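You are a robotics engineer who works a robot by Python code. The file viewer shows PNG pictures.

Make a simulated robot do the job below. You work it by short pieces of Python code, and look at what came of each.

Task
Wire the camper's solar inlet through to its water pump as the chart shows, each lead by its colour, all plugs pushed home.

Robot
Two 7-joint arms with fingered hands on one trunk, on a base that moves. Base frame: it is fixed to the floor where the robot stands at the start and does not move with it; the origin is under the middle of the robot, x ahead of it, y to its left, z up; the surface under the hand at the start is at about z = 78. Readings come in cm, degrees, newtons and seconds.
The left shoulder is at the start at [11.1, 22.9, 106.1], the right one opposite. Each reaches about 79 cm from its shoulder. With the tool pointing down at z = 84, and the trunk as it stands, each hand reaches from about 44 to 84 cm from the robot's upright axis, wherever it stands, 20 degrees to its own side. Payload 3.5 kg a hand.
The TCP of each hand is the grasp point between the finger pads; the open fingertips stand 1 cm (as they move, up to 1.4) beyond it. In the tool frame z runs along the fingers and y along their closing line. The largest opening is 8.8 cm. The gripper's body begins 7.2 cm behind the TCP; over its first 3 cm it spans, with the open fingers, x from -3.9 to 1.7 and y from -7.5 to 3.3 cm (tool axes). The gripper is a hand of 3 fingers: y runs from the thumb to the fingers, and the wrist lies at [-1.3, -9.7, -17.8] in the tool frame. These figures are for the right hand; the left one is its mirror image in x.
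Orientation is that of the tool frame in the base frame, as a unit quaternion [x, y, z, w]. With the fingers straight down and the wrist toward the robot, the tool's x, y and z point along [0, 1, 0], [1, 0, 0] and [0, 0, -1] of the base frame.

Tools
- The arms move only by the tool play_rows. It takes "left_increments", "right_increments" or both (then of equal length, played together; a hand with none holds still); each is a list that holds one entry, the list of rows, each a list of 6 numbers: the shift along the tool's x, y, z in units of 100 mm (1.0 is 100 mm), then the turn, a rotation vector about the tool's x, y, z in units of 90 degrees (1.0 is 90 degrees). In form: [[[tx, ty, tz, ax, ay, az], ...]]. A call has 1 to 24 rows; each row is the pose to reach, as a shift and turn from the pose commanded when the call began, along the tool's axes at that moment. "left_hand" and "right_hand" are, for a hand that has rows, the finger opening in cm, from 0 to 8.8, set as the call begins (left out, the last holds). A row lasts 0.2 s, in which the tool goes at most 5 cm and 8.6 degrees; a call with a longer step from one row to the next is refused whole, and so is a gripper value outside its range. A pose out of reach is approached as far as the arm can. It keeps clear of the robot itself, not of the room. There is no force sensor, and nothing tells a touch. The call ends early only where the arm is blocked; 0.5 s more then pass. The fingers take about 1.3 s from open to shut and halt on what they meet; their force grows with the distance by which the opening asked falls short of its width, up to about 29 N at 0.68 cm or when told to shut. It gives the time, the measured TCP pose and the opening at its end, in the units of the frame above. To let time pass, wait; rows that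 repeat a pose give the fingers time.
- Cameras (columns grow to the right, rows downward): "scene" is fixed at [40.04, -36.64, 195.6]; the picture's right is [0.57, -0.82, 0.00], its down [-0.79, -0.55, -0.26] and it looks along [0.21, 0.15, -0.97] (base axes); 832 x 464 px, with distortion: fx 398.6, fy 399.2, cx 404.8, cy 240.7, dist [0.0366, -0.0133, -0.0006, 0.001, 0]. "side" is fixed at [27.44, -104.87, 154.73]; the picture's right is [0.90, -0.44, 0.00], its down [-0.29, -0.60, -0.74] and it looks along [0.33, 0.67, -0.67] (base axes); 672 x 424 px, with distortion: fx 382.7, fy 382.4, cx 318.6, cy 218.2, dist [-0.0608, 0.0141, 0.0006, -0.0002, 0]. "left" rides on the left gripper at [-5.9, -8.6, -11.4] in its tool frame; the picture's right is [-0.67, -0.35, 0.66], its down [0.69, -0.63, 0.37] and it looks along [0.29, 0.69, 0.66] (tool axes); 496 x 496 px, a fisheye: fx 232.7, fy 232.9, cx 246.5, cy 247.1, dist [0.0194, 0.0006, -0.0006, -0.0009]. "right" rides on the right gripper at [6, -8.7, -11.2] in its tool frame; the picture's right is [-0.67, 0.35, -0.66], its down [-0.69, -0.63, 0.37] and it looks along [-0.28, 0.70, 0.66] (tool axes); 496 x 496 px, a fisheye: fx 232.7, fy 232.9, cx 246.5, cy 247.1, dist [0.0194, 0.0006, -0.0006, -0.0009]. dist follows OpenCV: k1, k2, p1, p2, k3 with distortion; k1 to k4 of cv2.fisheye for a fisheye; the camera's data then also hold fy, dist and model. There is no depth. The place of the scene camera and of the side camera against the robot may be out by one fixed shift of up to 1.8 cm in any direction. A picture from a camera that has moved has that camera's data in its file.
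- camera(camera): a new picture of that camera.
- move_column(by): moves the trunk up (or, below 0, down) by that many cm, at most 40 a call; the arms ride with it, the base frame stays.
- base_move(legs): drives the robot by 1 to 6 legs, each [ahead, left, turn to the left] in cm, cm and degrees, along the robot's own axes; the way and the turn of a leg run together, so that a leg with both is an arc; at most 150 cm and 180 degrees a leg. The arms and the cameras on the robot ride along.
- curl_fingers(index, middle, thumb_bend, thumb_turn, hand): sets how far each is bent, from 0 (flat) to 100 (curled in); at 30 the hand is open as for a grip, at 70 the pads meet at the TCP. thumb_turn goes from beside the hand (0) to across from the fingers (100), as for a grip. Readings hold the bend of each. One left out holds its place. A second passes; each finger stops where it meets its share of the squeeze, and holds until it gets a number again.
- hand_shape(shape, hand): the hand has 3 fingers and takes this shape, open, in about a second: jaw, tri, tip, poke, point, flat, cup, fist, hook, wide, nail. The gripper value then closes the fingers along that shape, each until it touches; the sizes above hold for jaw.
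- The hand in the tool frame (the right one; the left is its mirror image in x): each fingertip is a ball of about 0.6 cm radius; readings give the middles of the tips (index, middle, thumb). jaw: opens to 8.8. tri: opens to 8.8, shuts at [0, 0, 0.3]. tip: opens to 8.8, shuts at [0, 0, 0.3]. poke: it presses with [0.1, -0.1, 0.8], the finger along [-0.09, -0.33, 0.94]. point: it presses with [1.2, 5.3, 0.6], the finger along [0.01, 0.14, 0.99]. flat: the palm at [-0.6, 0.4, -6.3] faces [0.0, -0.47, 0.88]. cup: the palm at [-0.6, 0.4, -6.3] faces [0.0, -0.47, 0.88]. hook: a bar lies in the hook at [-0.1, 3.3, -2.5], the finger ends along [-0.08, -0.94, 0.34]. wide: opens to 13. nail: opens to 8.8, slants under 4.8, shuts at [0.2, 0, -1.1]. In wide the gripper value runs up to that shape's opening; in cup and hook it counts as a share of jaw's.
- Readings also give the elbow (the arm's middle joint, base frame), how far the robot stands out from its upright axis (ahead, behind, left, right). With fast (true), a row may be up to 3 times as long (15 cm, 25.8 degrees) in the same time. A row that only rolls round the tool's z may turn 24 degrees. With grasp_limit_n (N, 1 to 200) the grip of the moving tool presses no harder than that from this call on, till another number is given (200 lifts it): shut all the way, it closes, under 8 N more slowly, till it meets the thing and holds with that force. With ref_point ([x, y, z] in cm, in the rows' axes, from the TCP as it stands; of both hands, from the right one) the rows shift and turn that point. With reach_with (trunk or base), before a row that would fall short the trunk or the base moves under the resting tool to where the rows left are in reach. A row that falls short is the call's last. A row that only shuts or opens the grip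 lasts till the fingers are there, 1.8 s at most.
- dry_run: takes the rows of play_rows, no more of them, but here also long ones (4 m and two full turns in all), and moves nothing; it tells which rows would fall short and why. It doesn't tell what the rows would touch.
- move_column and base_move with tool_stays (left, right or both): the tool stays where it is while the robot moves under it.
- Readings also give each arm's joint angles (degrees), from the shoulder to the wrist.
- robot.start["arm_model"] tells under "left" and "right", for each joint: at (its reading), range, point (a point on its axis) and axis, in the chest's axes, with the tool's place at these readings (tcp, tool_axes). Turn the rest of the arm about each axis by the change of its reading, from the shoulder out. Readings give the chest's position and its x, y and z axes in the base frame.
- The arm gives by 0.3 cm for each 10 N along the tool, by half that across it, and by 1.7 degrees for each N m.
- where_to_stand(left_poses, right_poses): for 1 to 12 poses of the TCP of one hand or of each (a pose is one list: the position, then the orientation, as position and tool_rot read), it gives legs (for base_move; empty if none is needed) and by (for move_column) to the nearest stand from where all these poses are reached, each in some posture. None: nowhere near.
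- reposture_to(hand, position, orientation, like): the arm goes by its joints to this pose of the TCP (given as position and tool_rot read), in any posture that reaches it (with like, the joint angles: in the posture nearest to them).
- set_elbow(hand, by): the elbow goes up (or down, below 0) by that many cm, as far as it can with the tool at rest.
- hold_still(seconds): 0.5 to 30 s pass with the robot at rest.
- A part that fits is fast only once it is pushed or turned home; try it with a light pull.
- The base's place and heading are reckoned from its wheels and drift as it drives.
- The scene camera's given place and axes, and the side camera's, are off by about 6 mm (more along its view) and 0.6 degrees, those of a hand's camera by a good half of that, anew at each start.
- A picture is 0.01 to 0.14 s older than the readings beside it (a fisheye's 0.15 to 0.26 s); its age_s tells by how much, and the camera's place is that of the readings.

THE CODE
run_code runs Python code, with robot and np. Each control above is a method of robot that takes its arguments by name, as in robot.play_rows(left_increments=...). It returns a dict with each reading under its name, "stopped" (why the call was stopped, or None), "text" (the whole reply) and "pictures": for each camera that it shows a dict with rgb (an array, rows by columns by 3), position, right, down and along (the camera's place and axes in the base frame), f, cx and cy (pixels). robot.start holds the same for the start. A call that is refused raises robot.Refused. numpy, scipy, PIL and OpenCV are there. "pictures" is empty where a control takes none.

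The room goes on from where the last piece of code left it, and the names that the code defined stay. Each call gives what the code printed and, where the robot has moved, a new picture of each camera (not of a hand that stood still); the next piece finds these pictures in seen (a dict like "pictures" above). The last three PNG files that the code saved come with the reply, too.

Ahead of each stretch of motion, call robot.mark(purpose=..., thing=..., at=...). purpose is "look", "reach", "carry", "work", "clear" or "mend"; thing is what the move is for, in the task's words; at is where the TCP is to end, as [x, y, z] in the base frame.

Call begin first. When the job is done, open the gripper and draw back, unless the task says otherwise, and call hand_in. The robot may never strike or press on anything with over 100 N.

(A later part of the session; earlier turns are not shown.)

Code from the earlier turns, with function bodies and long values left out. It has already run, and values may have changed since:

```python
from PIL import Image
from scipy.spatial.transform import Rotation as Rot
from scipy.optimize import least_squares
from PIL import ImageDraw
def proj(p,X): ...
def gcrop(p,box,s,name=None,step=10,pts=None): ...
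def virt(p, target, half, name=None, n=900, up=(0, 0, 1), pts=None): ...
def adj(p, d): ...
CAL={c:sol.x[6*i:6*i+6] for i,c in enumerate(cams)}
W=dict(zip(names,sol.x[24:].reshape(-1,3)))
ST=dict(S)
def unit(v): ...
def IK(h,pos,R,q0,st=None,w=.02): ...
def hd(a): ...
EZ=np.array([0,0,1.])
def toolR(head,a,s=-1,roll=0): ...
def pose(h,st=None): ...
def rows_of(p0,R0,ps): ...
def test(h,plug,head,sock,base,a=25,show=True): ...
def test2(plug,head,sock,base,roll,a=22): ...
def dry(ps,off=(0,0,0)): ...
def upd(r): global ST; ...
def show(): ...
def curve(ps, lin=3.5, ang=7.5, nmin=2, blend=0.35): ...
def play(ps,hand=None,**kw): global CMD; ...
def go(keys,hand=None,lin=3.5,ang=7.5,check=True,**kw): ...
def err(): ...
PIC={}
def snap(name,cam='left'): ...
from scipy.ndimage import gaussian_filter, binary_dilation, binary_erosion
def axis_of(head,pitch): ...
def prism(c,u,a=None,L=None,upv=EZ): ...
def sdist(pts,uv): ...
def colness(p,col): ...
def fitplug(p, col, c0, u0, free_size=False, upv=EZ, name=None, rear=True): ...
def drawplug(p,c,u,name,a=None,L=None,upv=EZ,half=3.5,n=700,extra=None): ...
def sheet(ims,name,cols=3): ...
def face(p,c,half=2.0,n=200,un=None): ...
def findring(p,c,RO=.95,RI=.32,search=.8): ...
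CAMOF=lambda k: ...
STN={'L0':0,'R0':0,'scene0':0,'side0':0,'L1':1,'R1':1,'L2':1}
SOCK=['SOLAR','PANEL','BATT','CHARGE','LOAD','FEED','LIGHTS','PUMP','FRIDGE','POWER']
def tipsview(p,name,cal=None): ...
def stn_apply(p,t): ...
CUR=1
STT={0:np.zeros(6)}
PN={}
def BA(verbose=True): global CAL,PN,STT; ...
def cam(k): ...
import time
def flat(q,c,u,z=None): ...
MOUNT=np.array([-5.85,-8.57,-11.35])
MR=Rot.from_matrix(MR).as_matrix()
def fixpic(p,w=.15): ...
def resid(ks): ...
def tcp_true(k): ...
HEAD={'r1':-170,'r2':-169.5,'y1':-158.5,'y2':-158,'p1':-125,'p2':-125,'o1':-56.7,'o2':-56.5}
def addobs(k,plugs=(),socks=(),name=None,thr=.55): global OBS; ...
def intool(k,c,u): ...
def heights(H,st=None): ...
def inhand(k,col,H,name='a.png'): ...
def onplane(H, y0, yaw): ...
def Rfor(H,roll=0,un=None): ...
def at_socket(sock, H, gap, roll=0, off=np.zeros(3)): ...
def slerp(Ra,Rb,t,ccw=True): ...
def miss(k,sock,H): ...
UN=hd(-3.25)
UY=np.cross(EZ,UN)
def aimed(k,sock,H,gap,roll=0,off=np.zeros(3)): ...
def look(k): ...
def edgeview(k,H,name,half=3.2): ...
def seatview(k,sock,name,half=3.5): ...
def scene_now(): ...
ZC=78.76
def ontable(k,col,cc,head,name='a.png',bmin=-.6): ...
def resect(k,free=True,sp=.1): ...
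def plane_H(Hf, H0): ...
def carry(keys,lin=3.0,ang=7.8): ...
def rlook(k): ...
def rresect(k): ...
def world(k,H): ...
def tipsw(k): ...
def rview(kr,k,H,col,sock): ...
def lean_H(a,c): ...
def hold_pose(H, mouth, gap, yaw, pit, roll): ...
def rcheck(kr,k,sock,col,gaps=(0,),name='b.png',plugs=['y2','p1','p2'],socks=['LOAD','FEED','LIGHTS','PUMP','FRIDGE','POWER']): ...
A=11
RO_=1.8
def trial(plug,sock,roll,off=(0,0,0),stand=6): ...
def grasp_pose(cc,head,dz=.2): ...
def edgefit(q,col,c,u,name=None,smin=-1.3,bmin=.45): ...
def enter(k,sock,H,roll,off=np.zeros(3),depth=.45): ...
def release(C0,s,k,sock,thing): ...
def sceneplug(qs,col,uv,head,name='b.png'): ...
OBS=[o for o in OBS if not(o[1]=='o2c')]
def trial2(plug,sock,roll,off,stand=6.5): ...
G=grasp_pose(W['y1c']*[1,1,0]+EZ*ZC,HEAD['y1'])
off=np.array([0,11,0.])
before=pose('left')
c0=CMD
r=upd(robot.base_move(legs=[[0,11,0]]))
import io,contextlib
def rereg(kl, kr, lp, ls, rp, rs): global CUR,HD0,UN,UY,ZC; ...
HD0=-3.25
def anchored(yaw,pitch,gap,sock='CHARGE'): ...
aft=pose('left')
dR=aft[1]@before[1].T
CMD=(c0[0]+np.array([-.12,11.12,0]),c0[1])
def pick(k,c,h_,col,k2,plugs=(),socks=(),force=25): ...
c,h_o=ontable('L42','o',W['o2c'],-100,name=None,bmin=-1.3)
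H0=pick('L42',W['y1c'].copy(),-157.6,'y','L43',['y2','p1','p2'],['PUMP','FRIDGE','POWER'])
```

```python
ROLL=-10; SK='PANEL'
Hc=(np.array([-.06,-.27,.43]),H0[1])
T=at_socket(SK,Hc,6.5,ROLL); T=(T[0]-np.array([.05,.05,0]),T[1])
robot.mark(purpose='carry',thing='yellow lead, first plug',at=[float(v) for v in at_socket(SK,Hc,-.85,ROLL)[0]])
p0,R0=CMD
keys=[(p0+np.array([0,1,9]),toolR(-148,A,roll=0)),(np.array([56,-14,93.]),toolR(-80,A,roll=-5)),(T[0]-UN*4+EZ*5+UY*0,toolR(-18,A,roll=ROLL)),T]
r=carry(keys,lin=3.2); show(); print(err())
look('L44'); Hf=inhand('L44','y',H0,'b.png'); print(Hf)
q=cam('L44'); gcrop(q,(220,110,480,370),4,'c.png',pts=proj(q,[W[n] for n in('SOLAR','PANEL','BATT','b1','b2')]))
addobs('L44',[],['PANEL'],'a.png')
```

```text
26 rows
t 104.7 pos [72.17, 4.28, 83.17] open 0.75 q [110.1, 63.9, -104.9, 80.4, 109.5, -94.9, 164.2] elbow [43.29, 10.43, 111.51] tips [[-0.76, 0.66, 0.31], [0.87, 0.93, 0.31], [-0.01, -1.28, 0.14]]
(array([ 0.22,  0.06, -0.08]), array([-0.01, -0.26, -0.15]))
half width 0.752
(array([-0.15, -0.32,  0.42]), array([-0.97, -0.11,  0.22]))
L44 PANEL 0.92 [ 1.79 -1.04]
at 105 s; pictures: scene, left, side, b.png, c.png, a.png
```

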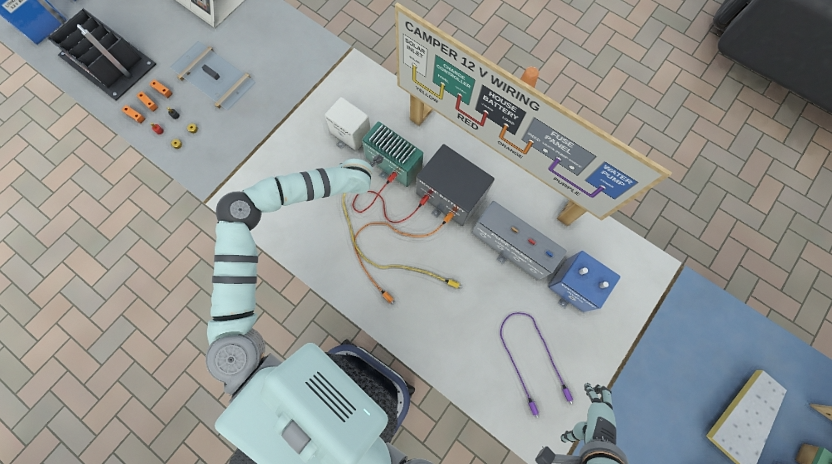

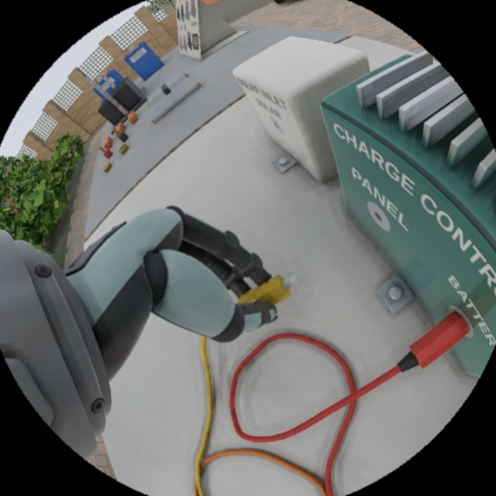

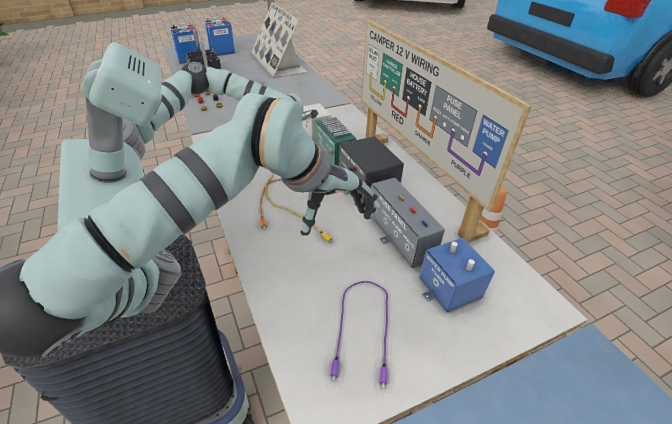

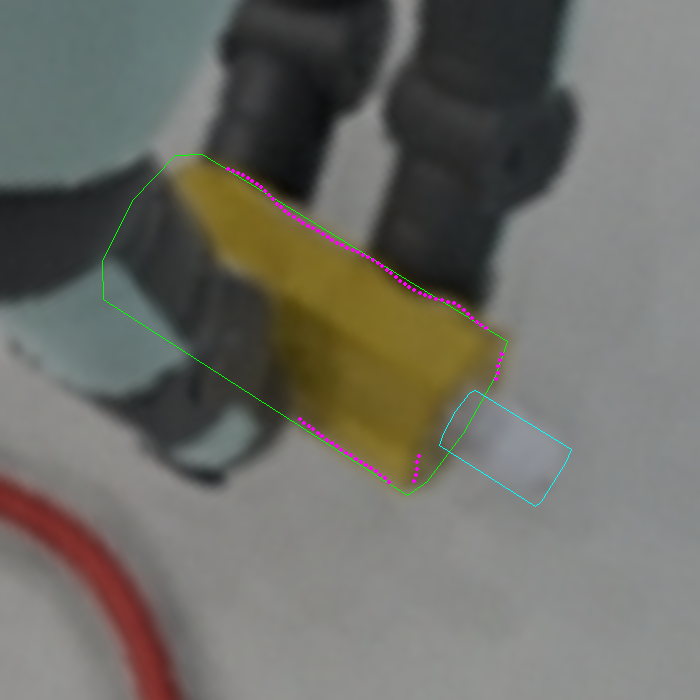

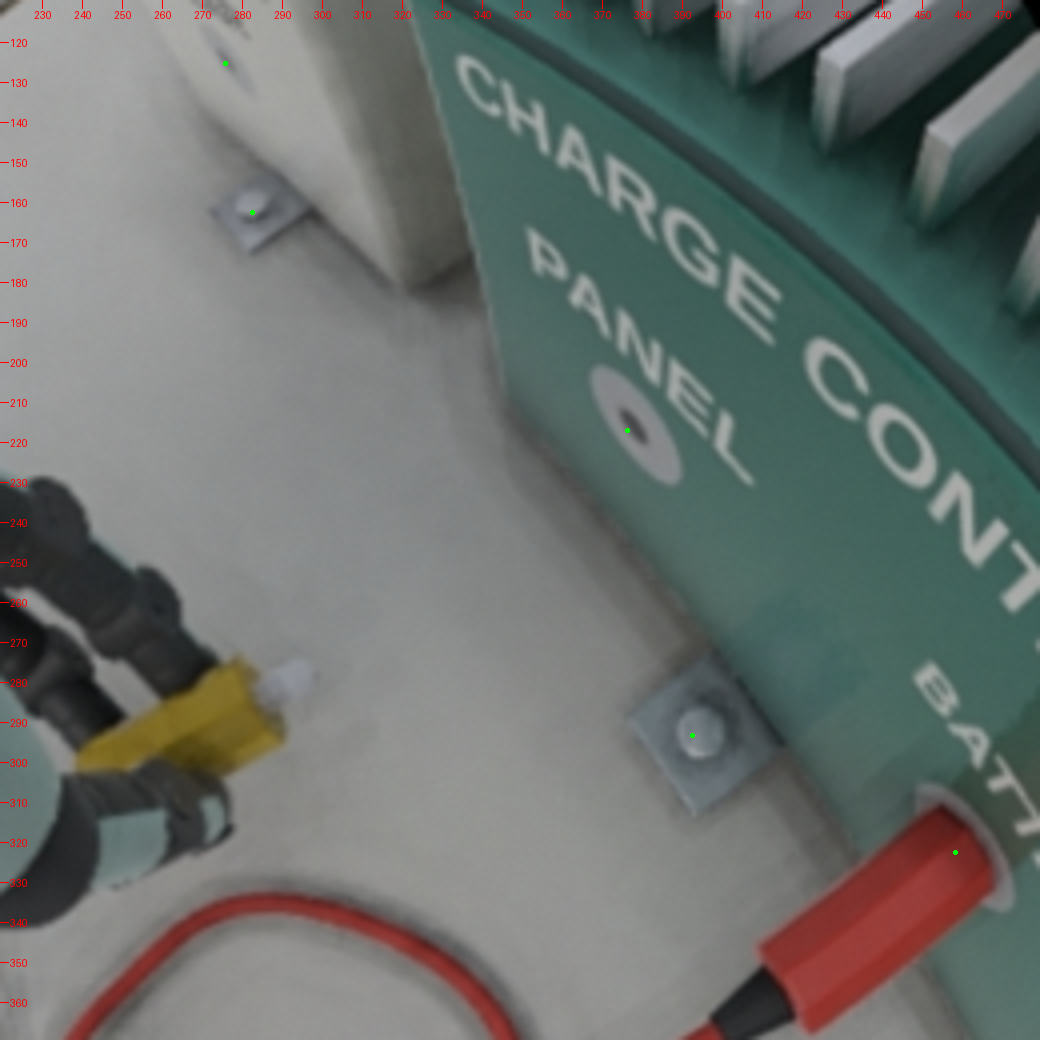

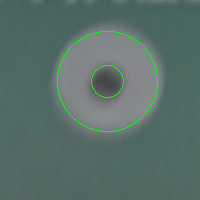

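```python
CUR=2
for k in('L42','R42','L43','L44'): STN[k]=2
STT[1]=np.array([-.1,-.1,0,0,0,.01])
def findhole(q,c):
    im,s,uy=face(q,c); g=gaussian_filter(im.astype(float).mean(2),2); a,b=np.meshgrid(s,s); m=np.hypot(a,b)<.9
    i,j=np.unravel_index(np.argmin(np.where(m,g,999)),g.shape); r=np.hypot(a-a[i,j],b-b[i,j]); ring=np.median(g[(r>.65)&(r<.9)])
    w=np.maximum(ring-g,0)*(r<.6); w=w**2; x,y=(w*a).sum()/w.sum(),(w*b).sum()/w.sum(); X=c-x*uy-y*EZ
    I=Image.fromarray(im.copy()); d=ImageDraw.Draw(I); px,py=100+x*50,100+y*50
    for rr in(16,55): d.ellipse([px-rr,py-rr,px+rr,py+rr],outline=(0,255,0))
    return proj(q,X)[0],I
OBS=[o for o in OBS if not(o[0] in('L35','L36','L44') and o[1] in('SOLAR','BATT','b1','b2'))]
ims=[]
for k in('L35','L36','L44'):
    uv,I=findhole(cam(k),W['SOLAR']); ims.append(I); OBS.append((k,'SOLAR',uv,.35 if k!='L44' else .6))
OBS+=[('L44','BATT',np.array([460.75,321.4]),.6),('L44','b2',np.array([394.75,292.5]),.5),('L44','b1',np.array([282.25,160.75]),.6)]
sheet(ims,'a.png',3)
keep=[k for k in {o[0] for o in OBS} if not(k[0]=='R' and k not in('R0','R1','R20','R37','R42')) and k not in('L22','L23','L24','L25')]
OBS_all=OBS; OBS=[o for o in OBS if o[0] in keep]
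Wold=dict(W); CALold=dict(CAL); PNold=dict(PN)
for n in('o1c','r1c','r2c'): pass
t0=time.time(); BA(); print(time.time()-t0); PN={**PNold,**PN}
for n in SOCK+['b1','b2','y2c','p1c','p2c']: print(n,W[n],W[n]-Wold[n])
resid(['L44','L35','L36']); print(tcp_true('L44')-CMD[0])
ims=[]
for k in('L43','L44'):
    p=PIC[k]; q=cam(k); Hh=H0 if k=='L43' else Hf; c,u=world(k,Hh)
    vq=virt(q,c+u*1.5,1.6,n=600,up=-np.cross(c-q['position'],u)); im=vq['rgb'].astype(float); lo,hi=np.percentile(im,[1,99.7]); ims.append(Image.fromarray(np.clip((im-lo)/(hi-lo)*255,0,255).astype(np.uint8)))
    print(k,'tilt toward camera',np.degrees(np.arcsin(-unit(c+u*1.6-q['position'])@u)))
sheet(ims,'b.png',2)
```

```text
rms 0.44 left [-0.13 -0.22  0.37 -0.06 -0.01  0.14] stn {0: array([ 0.27, -0.48,  0.01,  0.01,  0.02, -0.09]), 1: array([ 0.03, -0.  , -0.05,  0.02, -0.05, -0.01])}
{'L0': 0.21, 'L1': 0.07, 'L10': 0.33, 'L18': 0.2, 'L2': 0.17, 'L20': 0.06, 'L21': 0.06, 'L3': 0.23, 'L35': 0.07, 'L36': 0.07, 'L37': 0.05, 'L4': 0.14, 'L42': 0.08, 'L43': 0.25, 'L44': 0.3, 'L5': 0.1, 'L7': 0.1, 'L8': 0.12, 'L9': 0.23, 'R0': 0.16, 'R1': 0.1, 'R20': 0.07, 'R37': 0.07, 'R42': 0.09, 'scene0': 0.16, 'side0': 0.12}
heading -3.36 z sock 83.03 z plug 78.83
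sd left [0.05 0.06 0.09 0.07 0.08 0.09] sd z 0.13
10.974708080291748
SOLAR [82.02 16.79 83.03] [ 0.08 -0.09  0.13]
PANEL [81.23  3.34 83.03] [ 0.06 -0.09  0.14]
BATT [80.79 -4.64 83.03] [ 0.06 -0.02  0.14]
CHARGE [ 80.06 -16.58  83.04] [ 0.02 -0.04  0.14]
LOAD [ 79.54 -25.55  83.03] [ 0.01 -0.02  0.13]
FEED [ 78.89 -36.55  83.04] [-0.03 -0.01  0.14]
LIGHTS [ 78.53 -42.51  83.04] [-0.03  0.01  0.13]
PUMP [ 78.21 -48.02  83.05] [-0.05  0.03  0.14]
FRIDGE [ 77.9  -53.51  83.01] [-0.06  0.05  0.13]
POWER [ 77.18 -65.95  83.  ] [-0.08  0.07  0.12]
b1 [80.83 16.97 78.31] [ 0.08 -0.07  0.22]
b2 [79.84 -0.52 78.4 ] [ 0.08 -0.06  0.16]
y2c [ 55.12 -44.25  78.82] [0.03 0.06 0.07]
p1c [ 46.84 -72.35  78.82] [-0.01  0.14  0.07]
p2c [ 54.93 -78.14  78.87] [-0.04  0.15  0.1 ]
L35 PANEL [-0.03  0.13]
L36 PANEL [-0.05 -0.06]
L44 PANEL [ 0.04 -0.05]
L35 SOLAR [-0.06 -0.03]
L36 SOLAR [ 0.13 -0.02]
L44 SOLAR [ 0.   -0.53]
L44 BATT [-0.17  0.15]
L44 b2 [-0.2   0.02]
L44 b1 [0.49 0.53]
[ 0.18  0.03 -0.16]
L43 tilt toward camera 8.859401113622718
L44 tilt toward camera 8.430404720997975
at 105 s; pictures: a.png, b.png
```

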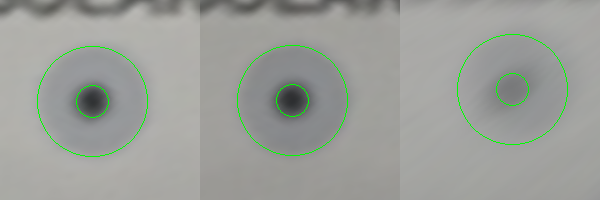

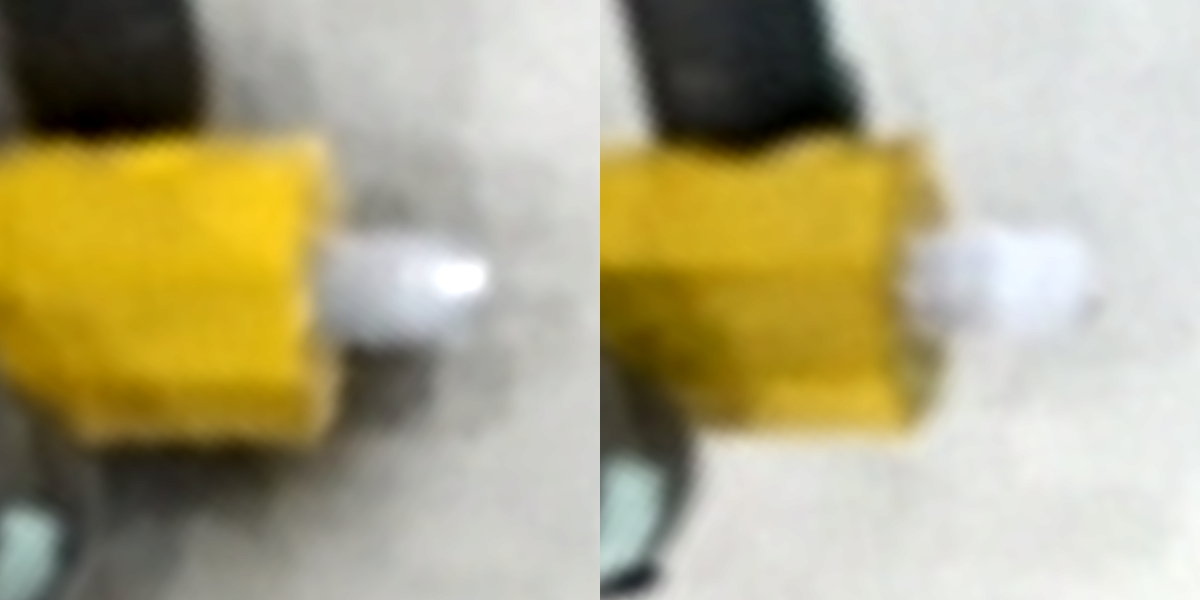

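```python
ZC=78.83; HD0=-3.33; UN=hd(HD0); UY=np.cross(EZ,UN)
c2,h2=ontable('L43','y',W['y1c'],-159,name=None,bmin=.55); H0=intool('L43',c2,hd(h2)); print('on table',H0)
Hf=inhand('L44','y',Hf,None); print(Hf)
def with_tilt(H,tilt,y0=None):
    C=MOUNT+CAL['left'][:3]@MR; c,u=H
    if y0 is not None: c=C+(c-C)*(y0-C[1])/(c[1]-C[1])
    f=c+u*1.6; v=unit(f-C); e2=unit(np.cross(v,u)); now=np.degrees(np.arcsin(-v@u)); sg=np.sign(np.cross(e2,u)@-v)
    u2=Rot.from_rotvec(e2*np.radians(tilt-now)*sg).apply(u); return c,u2
H=with_tilt(Hf,14.3,.5*Hf[0][1]+.5*-.35); print(H,np.degrees(np.arcsin(H[1][1:])),heights(H))
Hf2=inhand('L44','y',H,'b.png'); print(Hf2); H=Hf2
d=miss('L44',SK,H)
robot.mark(purpose='work',thing='yellow lead, first plug',at=[float(v) for v in at_socket(SK,H,-.85,ROLL)[0]])
C0=enter('L44',SK,H,ROLL,depth=.42)
look('L45'); resect('L45'); edgeview('L45',H,'c.png')
```

```text
plug [ 51.44 -35.04  78.83] -159.4 half width 0.767
on table (array([-0.07, -0.35,  0.37]), array([-0.98, -0.06,  0.19]))
half width 0.754
(array([-0.17, -0.27,  0.39]), array([-0.97, -0.11,  0.22]))
(array([-0.2 , -0.31,  0.33]), array([-0.98, -0.16,  0.13])) [-9.31  7.51] (array([ 0.1 , -0.12,  0.16]), array([ 0.39, -1.25, -0.05]))
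half width 0.746
(array([-0.23, -0.31,  0.33]), array([-0.98, -0.16,  0.13]))
to hole: along 6.32 left 0.20 up -0.03; axis yaw -5.6 pitch 4.5
t 107.1 pos [78.74, 3.79, 83.26] open 0.76 q [105.8, 42.7, -101.0, 38.1, 119.6, -102.8, 148.7] elbow [48.24, 1.32, 106.73] tips [[-0.34, 0.99, 0.27], [1.0, 0.61, 0.13], [-0.16, -1.22, 0.12]]
(array([ 0.1 ,  0.03, -0.19]), array([ 0.28,  0.09, -0.18]))
at 107 s; pictures: scene, left, side, b.png, c.png
```

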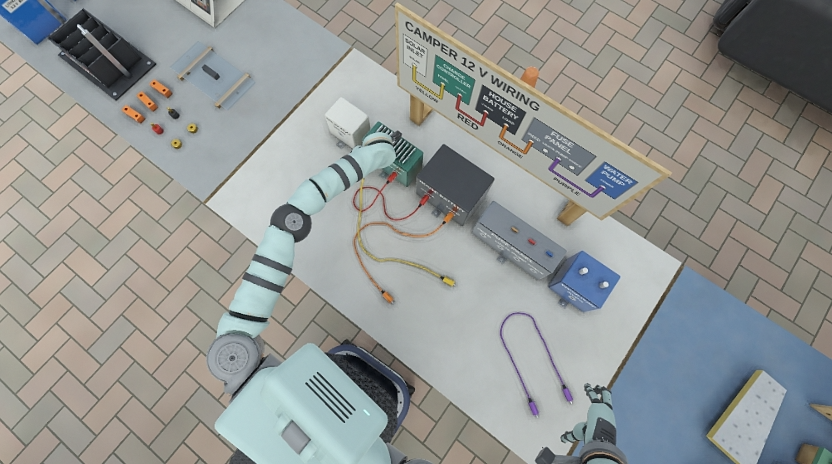

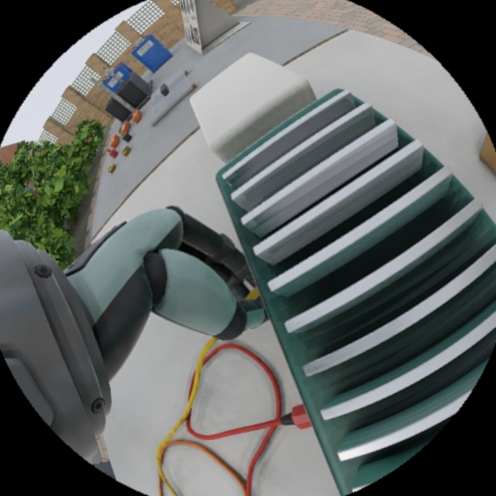

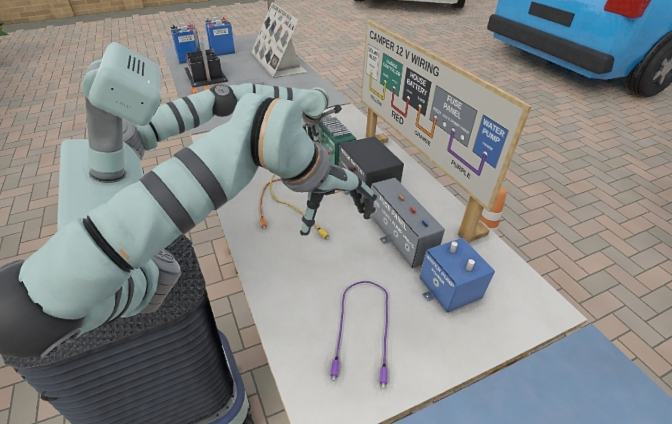

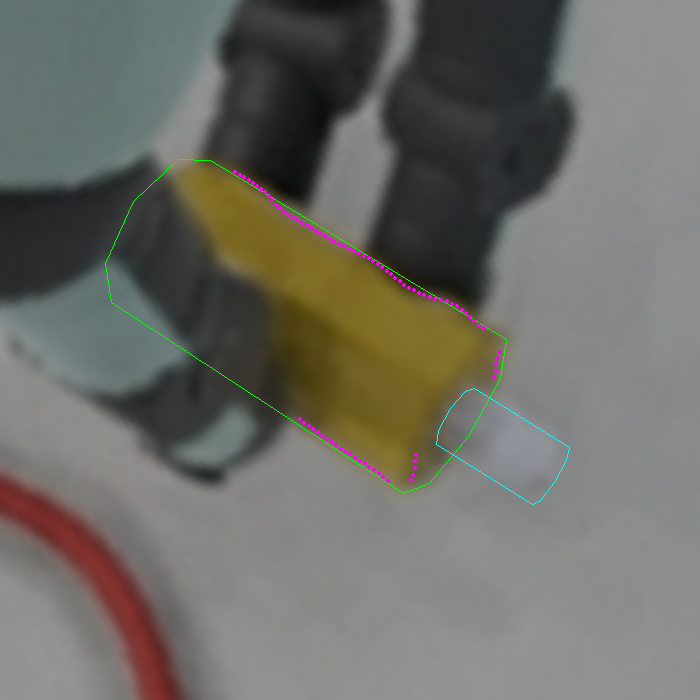

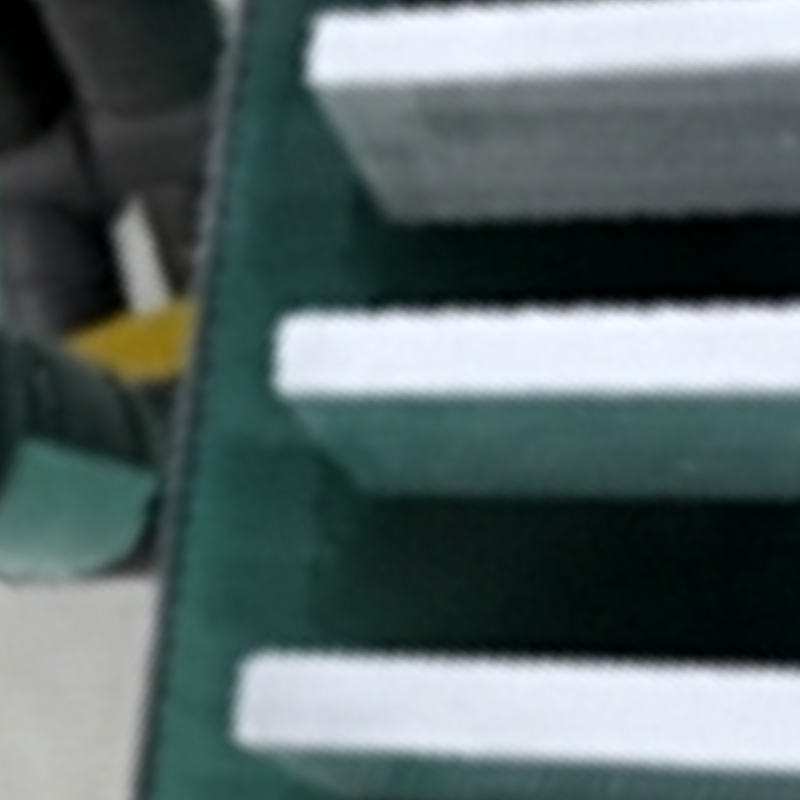

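```python
Image.fromarray(PIC['L45']['rgb']).resize((992,992),Image.LANCZOS).save('a.png')
Image.fromarray(PIC['L44']['rgb']).resize((992,992),Image.LANCZOS).save('b.png')
Image.fromarray(seen['scene']['rgb']).resize((1664,928),Image.LANCZOS).save('c.png')
print(H, CMD, C0)
```

```text
(array([-0.23, -0.31,  0.33]), array([-0.98, -0.16,  0.13])) (array([78.64,  3.76, 83.45]), array([[-0.99, -0.11,  0.12],
       [-0.13,  0.98, -0.16],
       [-0.1 , -0.17, -0.98]])) (array([78.22,  3.78, 83.45]), array([[-0.99, -0.11,  0.12],
       [-0.13,  0.98, -0.16],
       [-0.1 , -0.17, -0.98]]))
at 107 s; pictures: a.png, b.png, c.png
```

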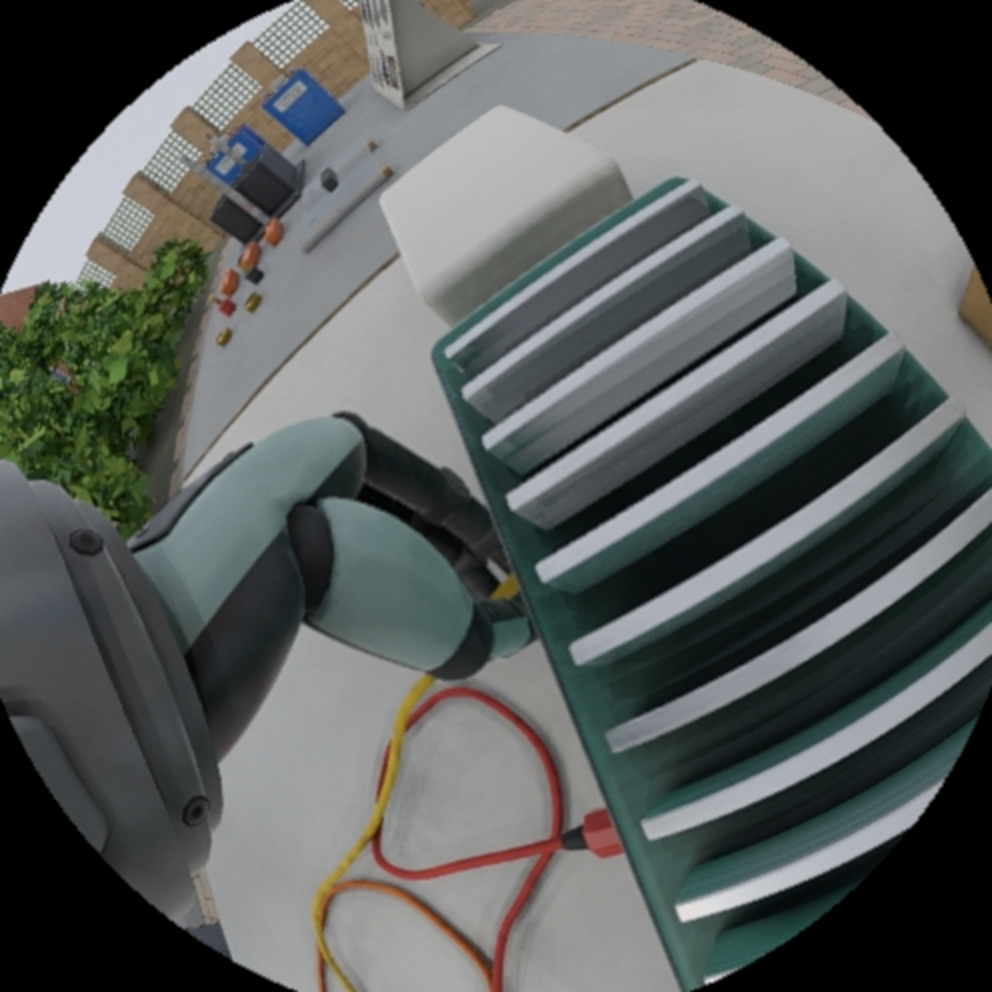

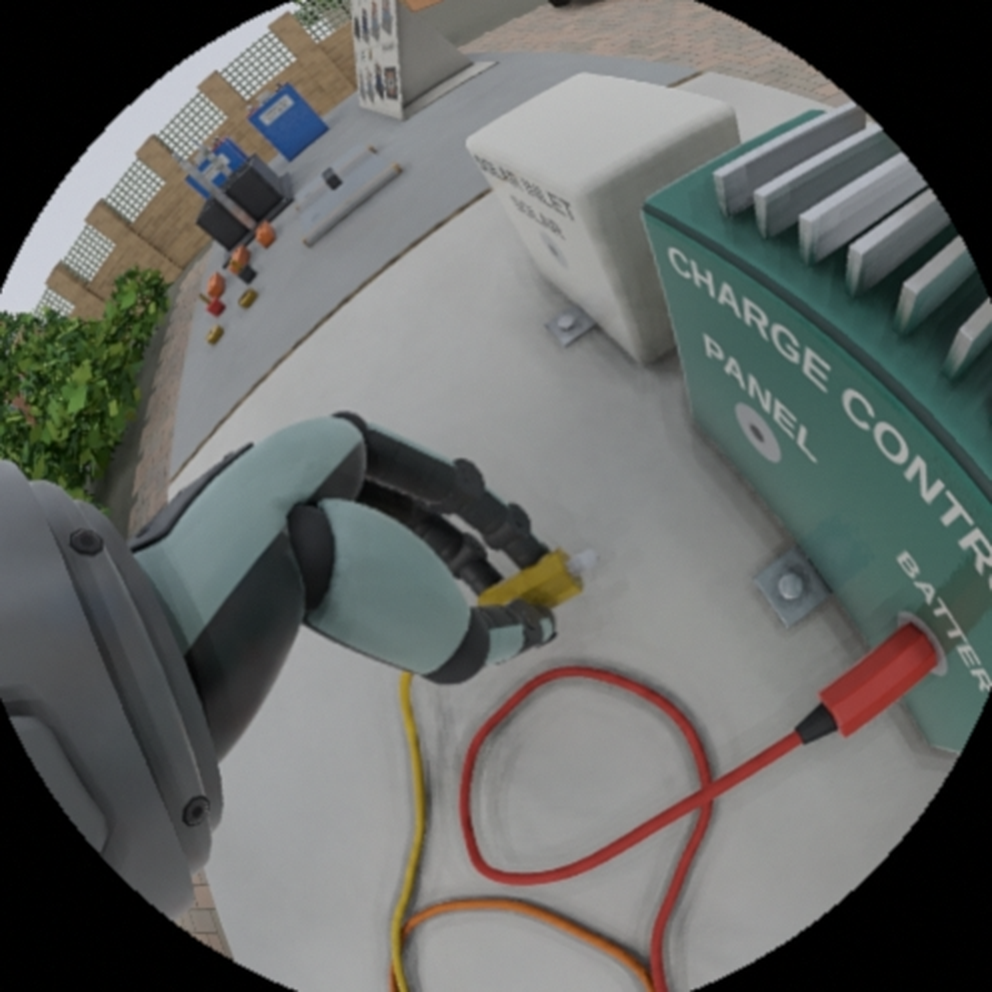

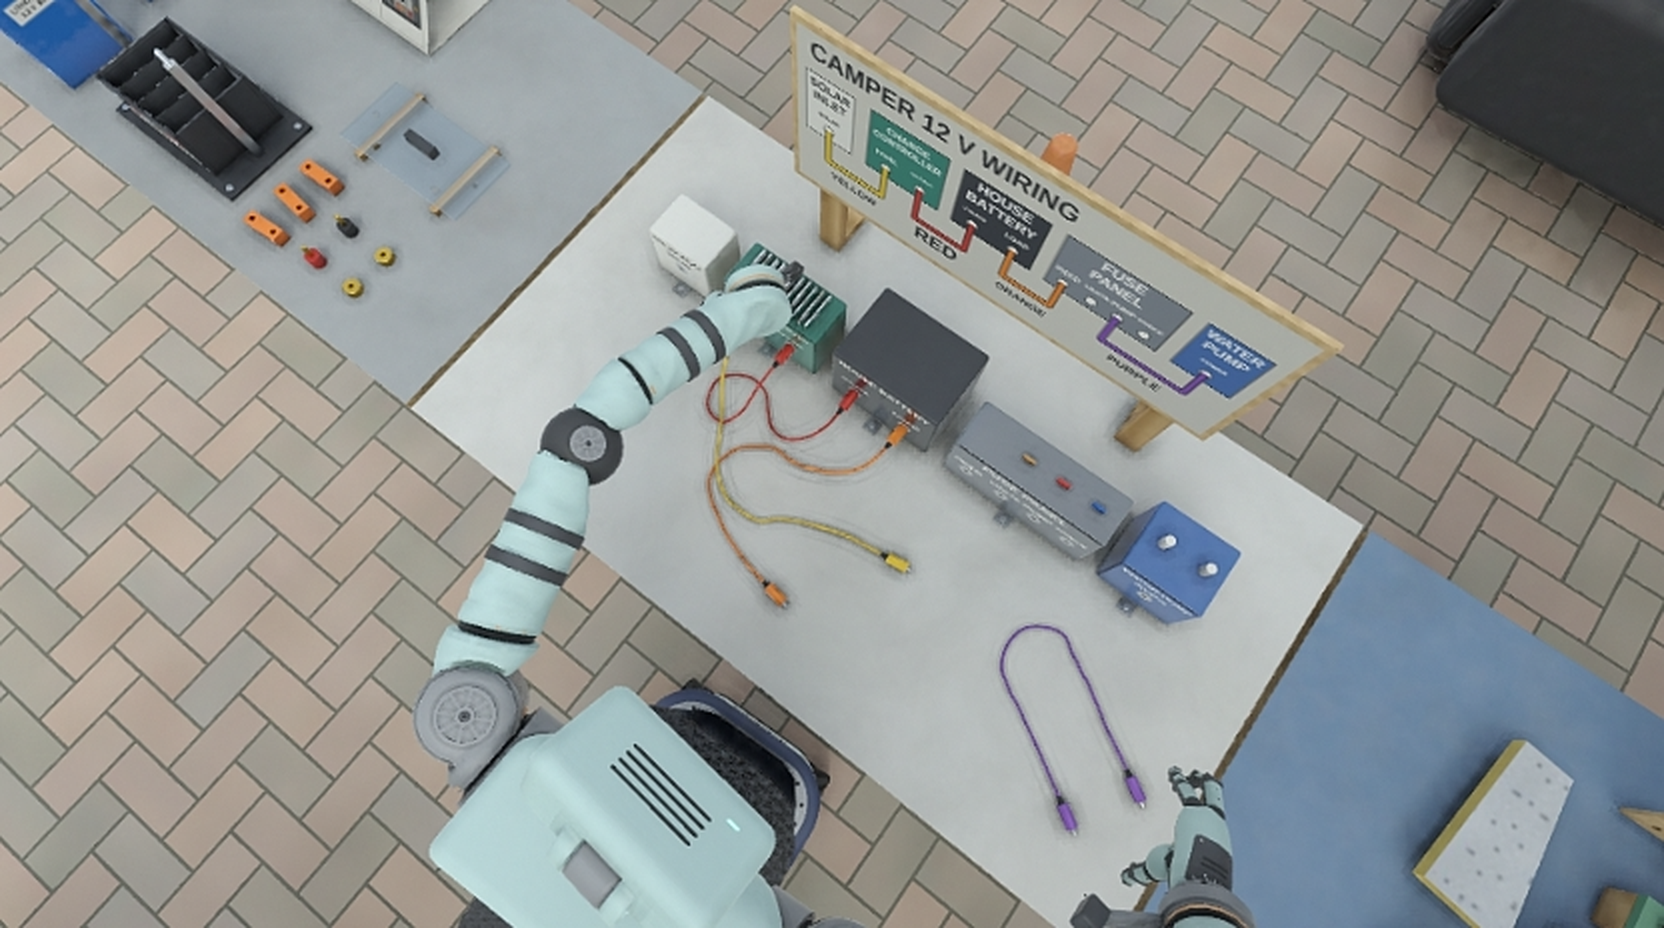

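```python
ps=dict(robot.camera(camera='side')['pictures']['side'])
qs=stn_apply(adj(ps,CAL['side']),STT[0])
print(proj(qs,W['PANEL']))
virt(qs,W['PANEL']-UN*2,10,name='a.png',pts=[W['PANEL'],W['BATT']])
q=cam('L45')
virt(q,W['PANEL']-UN*3,4,name='b.png',pts=[W['PANEL'],W['PANEL']-UN*1,W['PANEL']-UN*2,W['PANEL']-UN*3,W['PANEL']-UN*4],up=-np.cross(W['PANEL']-q['position'],UN))
qs2=scene_now(); virt(qs2,W['PANEL']-UN*2,10,name='c.png',pts=[W['PANEL'],W['BATT']])
print(ST['left_fingertips'],ST.keys())
```

```text
[[319.91 141.78]]
[[-0.34, 0.99, 0.27], [1.0, 0.61, 0.13], [-0.16, -1.22, 0.12]] dict_keys(['stopped', 'text', 'time', 'left_position', 'left_tool_rot', 'left_opening', 'left_shape', 'left_bend', 'left_fingertips', 'left_joint angles', 'left_elbow', 'right_position', 'right_tool_rot', 'right_opening', 'right_shape', 'right_bend', 'right_fingertips', 'right_joint angles', 'right_elbow', 'trunk travel left (down, up)', 'robot x, y, heading', 'stands out', 'chest position', 'chest axes', 'pictures', 'arm_model', "left joints allow a turn about the tool's z of"])
at 107 s; pictures: a.png, b.png, c.png
```

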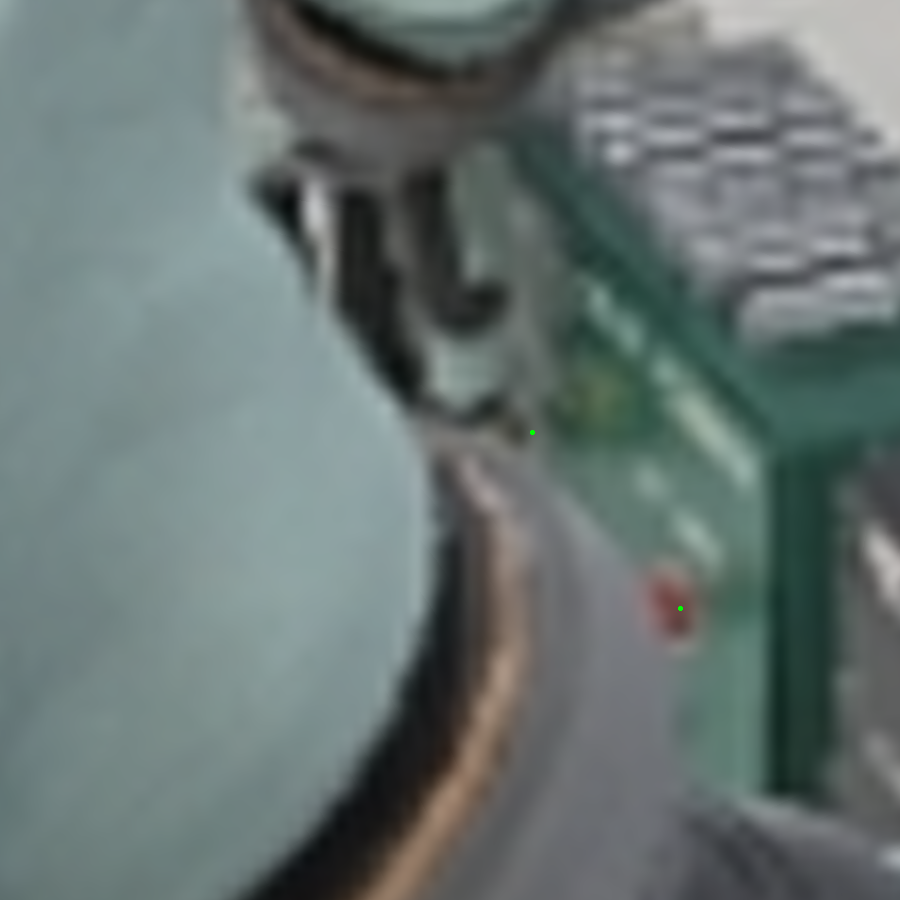

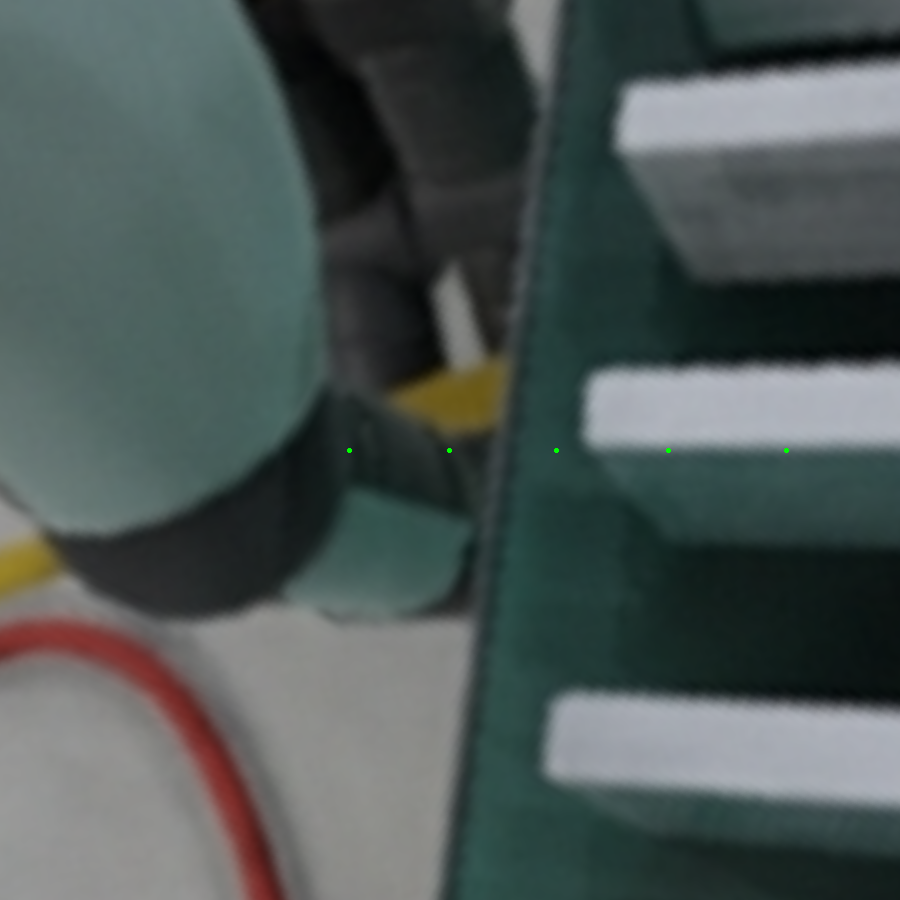

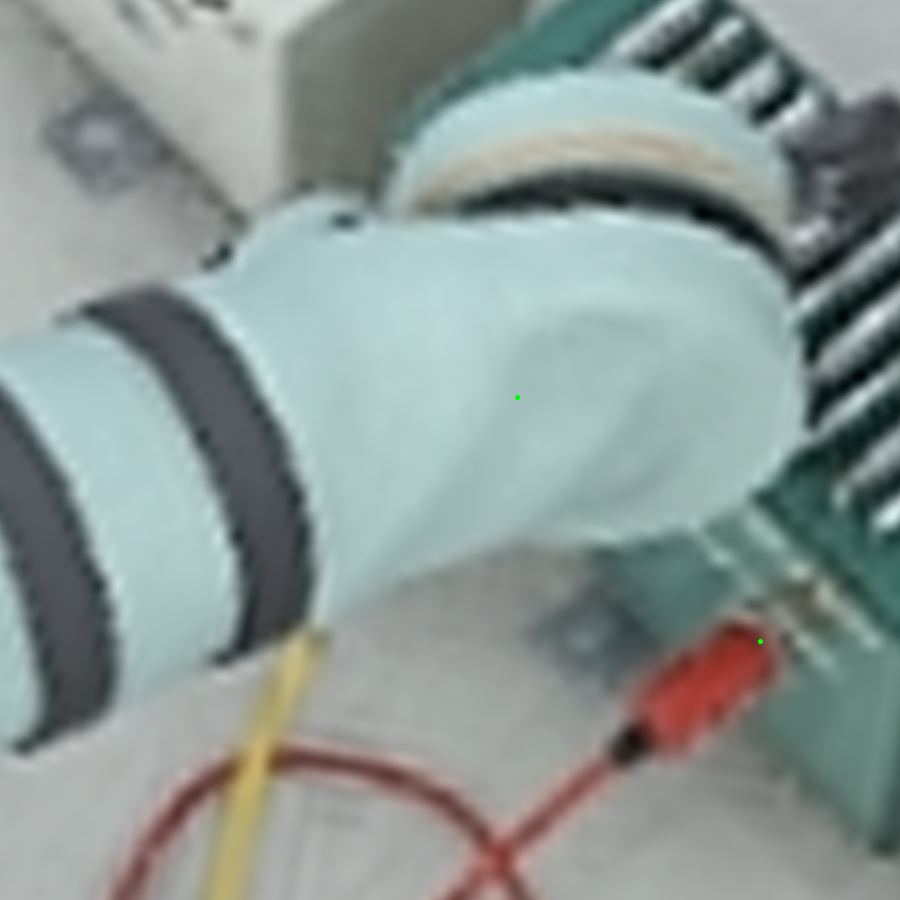

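```python
end=C0[0]-UN*6
robot.mark(purpose='mend',thing='yellow plug at the controller PANEL socket',at=[float(v) for v in end])
play([(C0[0]+UN*s,C0[1]) for s in(-.2,-1.5,-3.2,-5,-6)]); show(); print(err())
look('L46'); addobs('L46',[],['PANEL'],'b.png'); resect('L46')
edgeview('L46',H,'a.png')
Image.fromarray(PIC['L46']['rgb']).resize((992,992),Image.LANCZOS).save('c.png')
```

```text
t 108.6 pos [72.34, 4.02, 83.28] open 0.75 q [112.0, 59.3, -107.3, 72.7, 119.2, -100.9, 165.4] elbow [44.59, 8.27, 111.3] tips [[-0.64, 0.78, 0.3], [0.94, 0.78, 0.17], [0.24, -1.19, 0.19]]
(array([ 0.11, -0.11, -0.17]), array([ 0.18, -0.04, -0.29]))
L46 PANEL 0.9 [-0.05 -1.28]
L46 rms px 0.06 true-cmd [ 0.07 -0.2  -0.12]
at 109 s; pictures: scene, left, side, b.png, a.png, c.png
```

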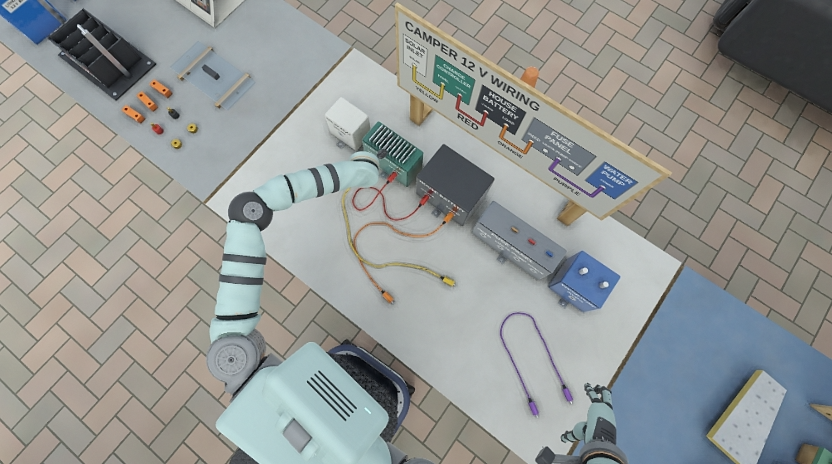

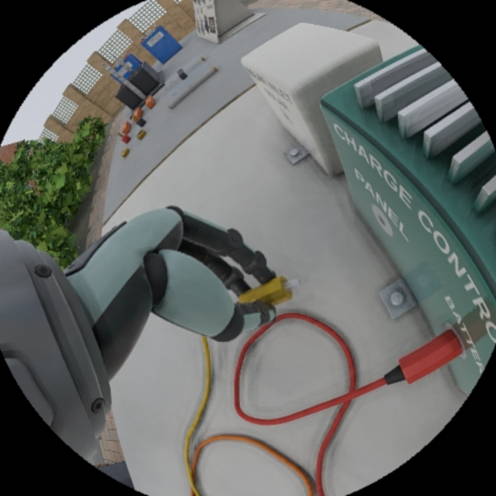

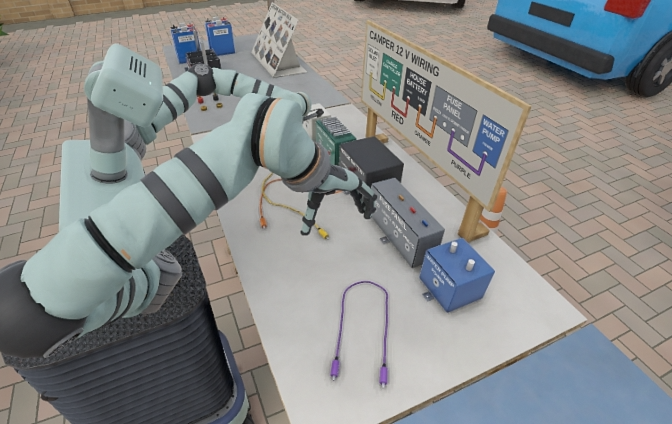

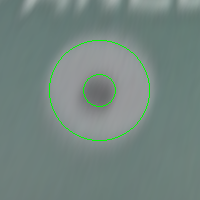

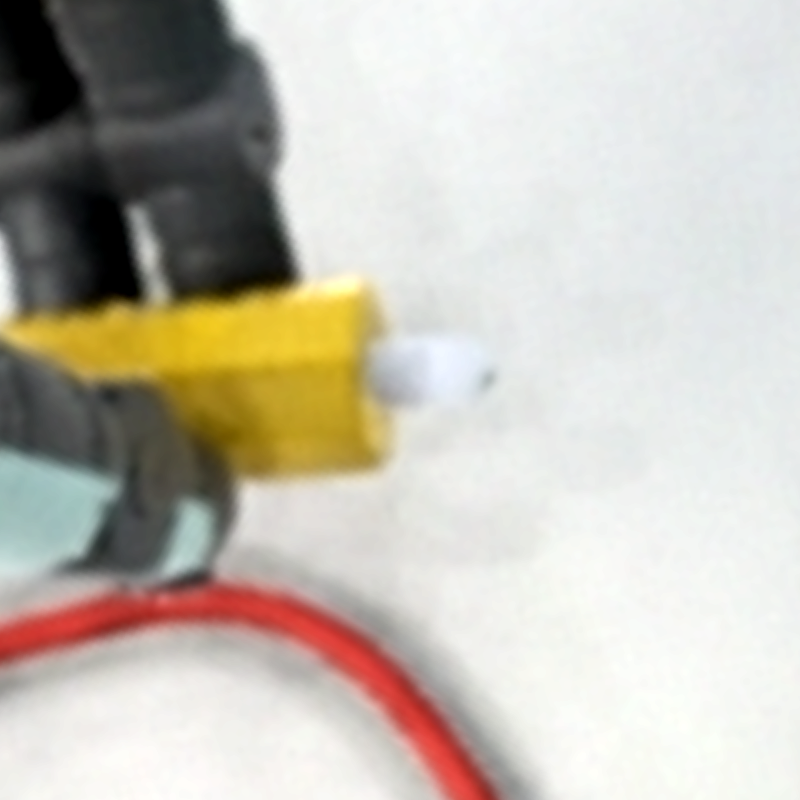

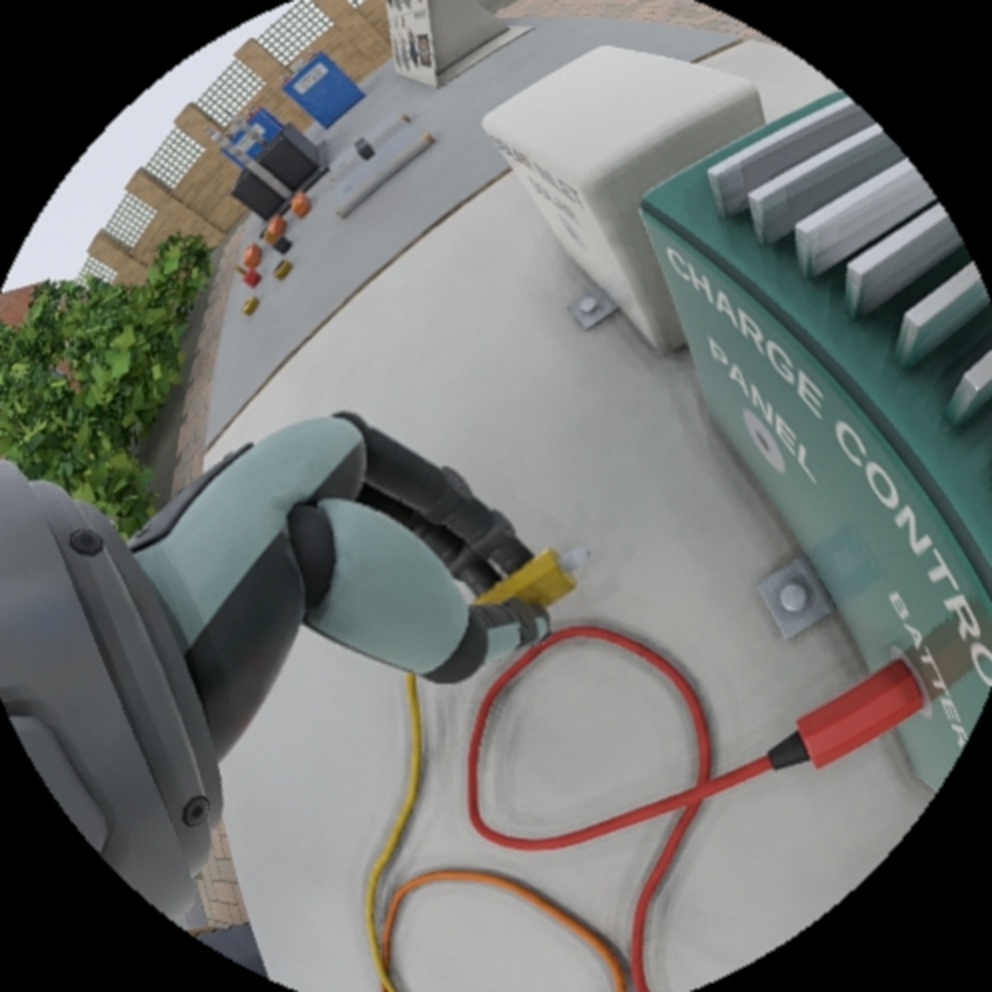

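```python
Hold=H
H1=inhand('L46','y',(np.array([-.15,-.2,.33]),unit([-.99,0,.13])),'a.png'); print(H1)
T=np.array(ST['left_fingertips']); y0=(T[:2,1].mean()+T[2,1])/2
for yaw in(-3,0,3):
    h=onplane(H1,y0,yaw); print(yaw,h,np.degrees(np.arcsin(h[1][2])),heights(h))
for k in('L43','L44','L45','L46'):
    if k in PIC: print(k,PIC[k]['st']['left_fingertips'],PIC[k]['st']['left_opening'],PIC[k]['st']['left_bend'])
addobs('L46',[],['PANEL'],'b.png')
edgeview('L46',H1,'c.png',half=1.8)
```

```text
half width 0.747
(array([-0.01, -0.2 ,  0.31]), array([-0.99, -0.05,  0.16]))
-3 (array([-0.01, -0.21,  0.31]), array([-0.99, -0.05,  0.15])) 8.842817742724616 (array([ 0.1 , -0.01,  0.08]), array([ 0.57, -1.01, -0.22]))
0 (array([ 0.01, -0.21,  0.3 ]), array([-0.97,  0.  ,  0.24])) 13.642923841152594 (array([ 0.16, -0.09,  0.05]), array([ 0.63, -0.94, -0.25]))
3 (array([ 0.01, -0.21,  0.3 ]), array([-0.95,  0.05,  0.31])) 18.344927645678624 (array([ 0.21, -0.17,  0.03]), array([ 0.67, -0.87, -0.3 ]))
L43 [[-0.45, 0.96, 0.34], [0.83, 0.89, 0.4], [0.02, -1.61, 0.27]] 0.99 [67.0, 67.0, 63.0, 100.0]
L44 [[-0.76, 0.66, 0.31], [0.87, 0.93, 0.31], [-0.01, -1.28, 0.14]] 0.75 [70.0, 68.0, 63.0, 100.0]
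L45 [[-0.34, 0.99, 0.27], [1.0, 0.61, 0.13], [-0.16, -1.22, 0.12]] 0.76 [66.0, 71.0, 64.0, 100.0]
L46 [[-0.64, 0.78, 0.3], [0.94, 0.78, 0.17], [0.24, -1.19, 0.19]] 0.75 [68.0, 69.0, 64.0, 100.0]
L46 PANEL 0.88 [-0.19 -0.25]
at 109 s; pictures: a.png, b.png, c.png
```

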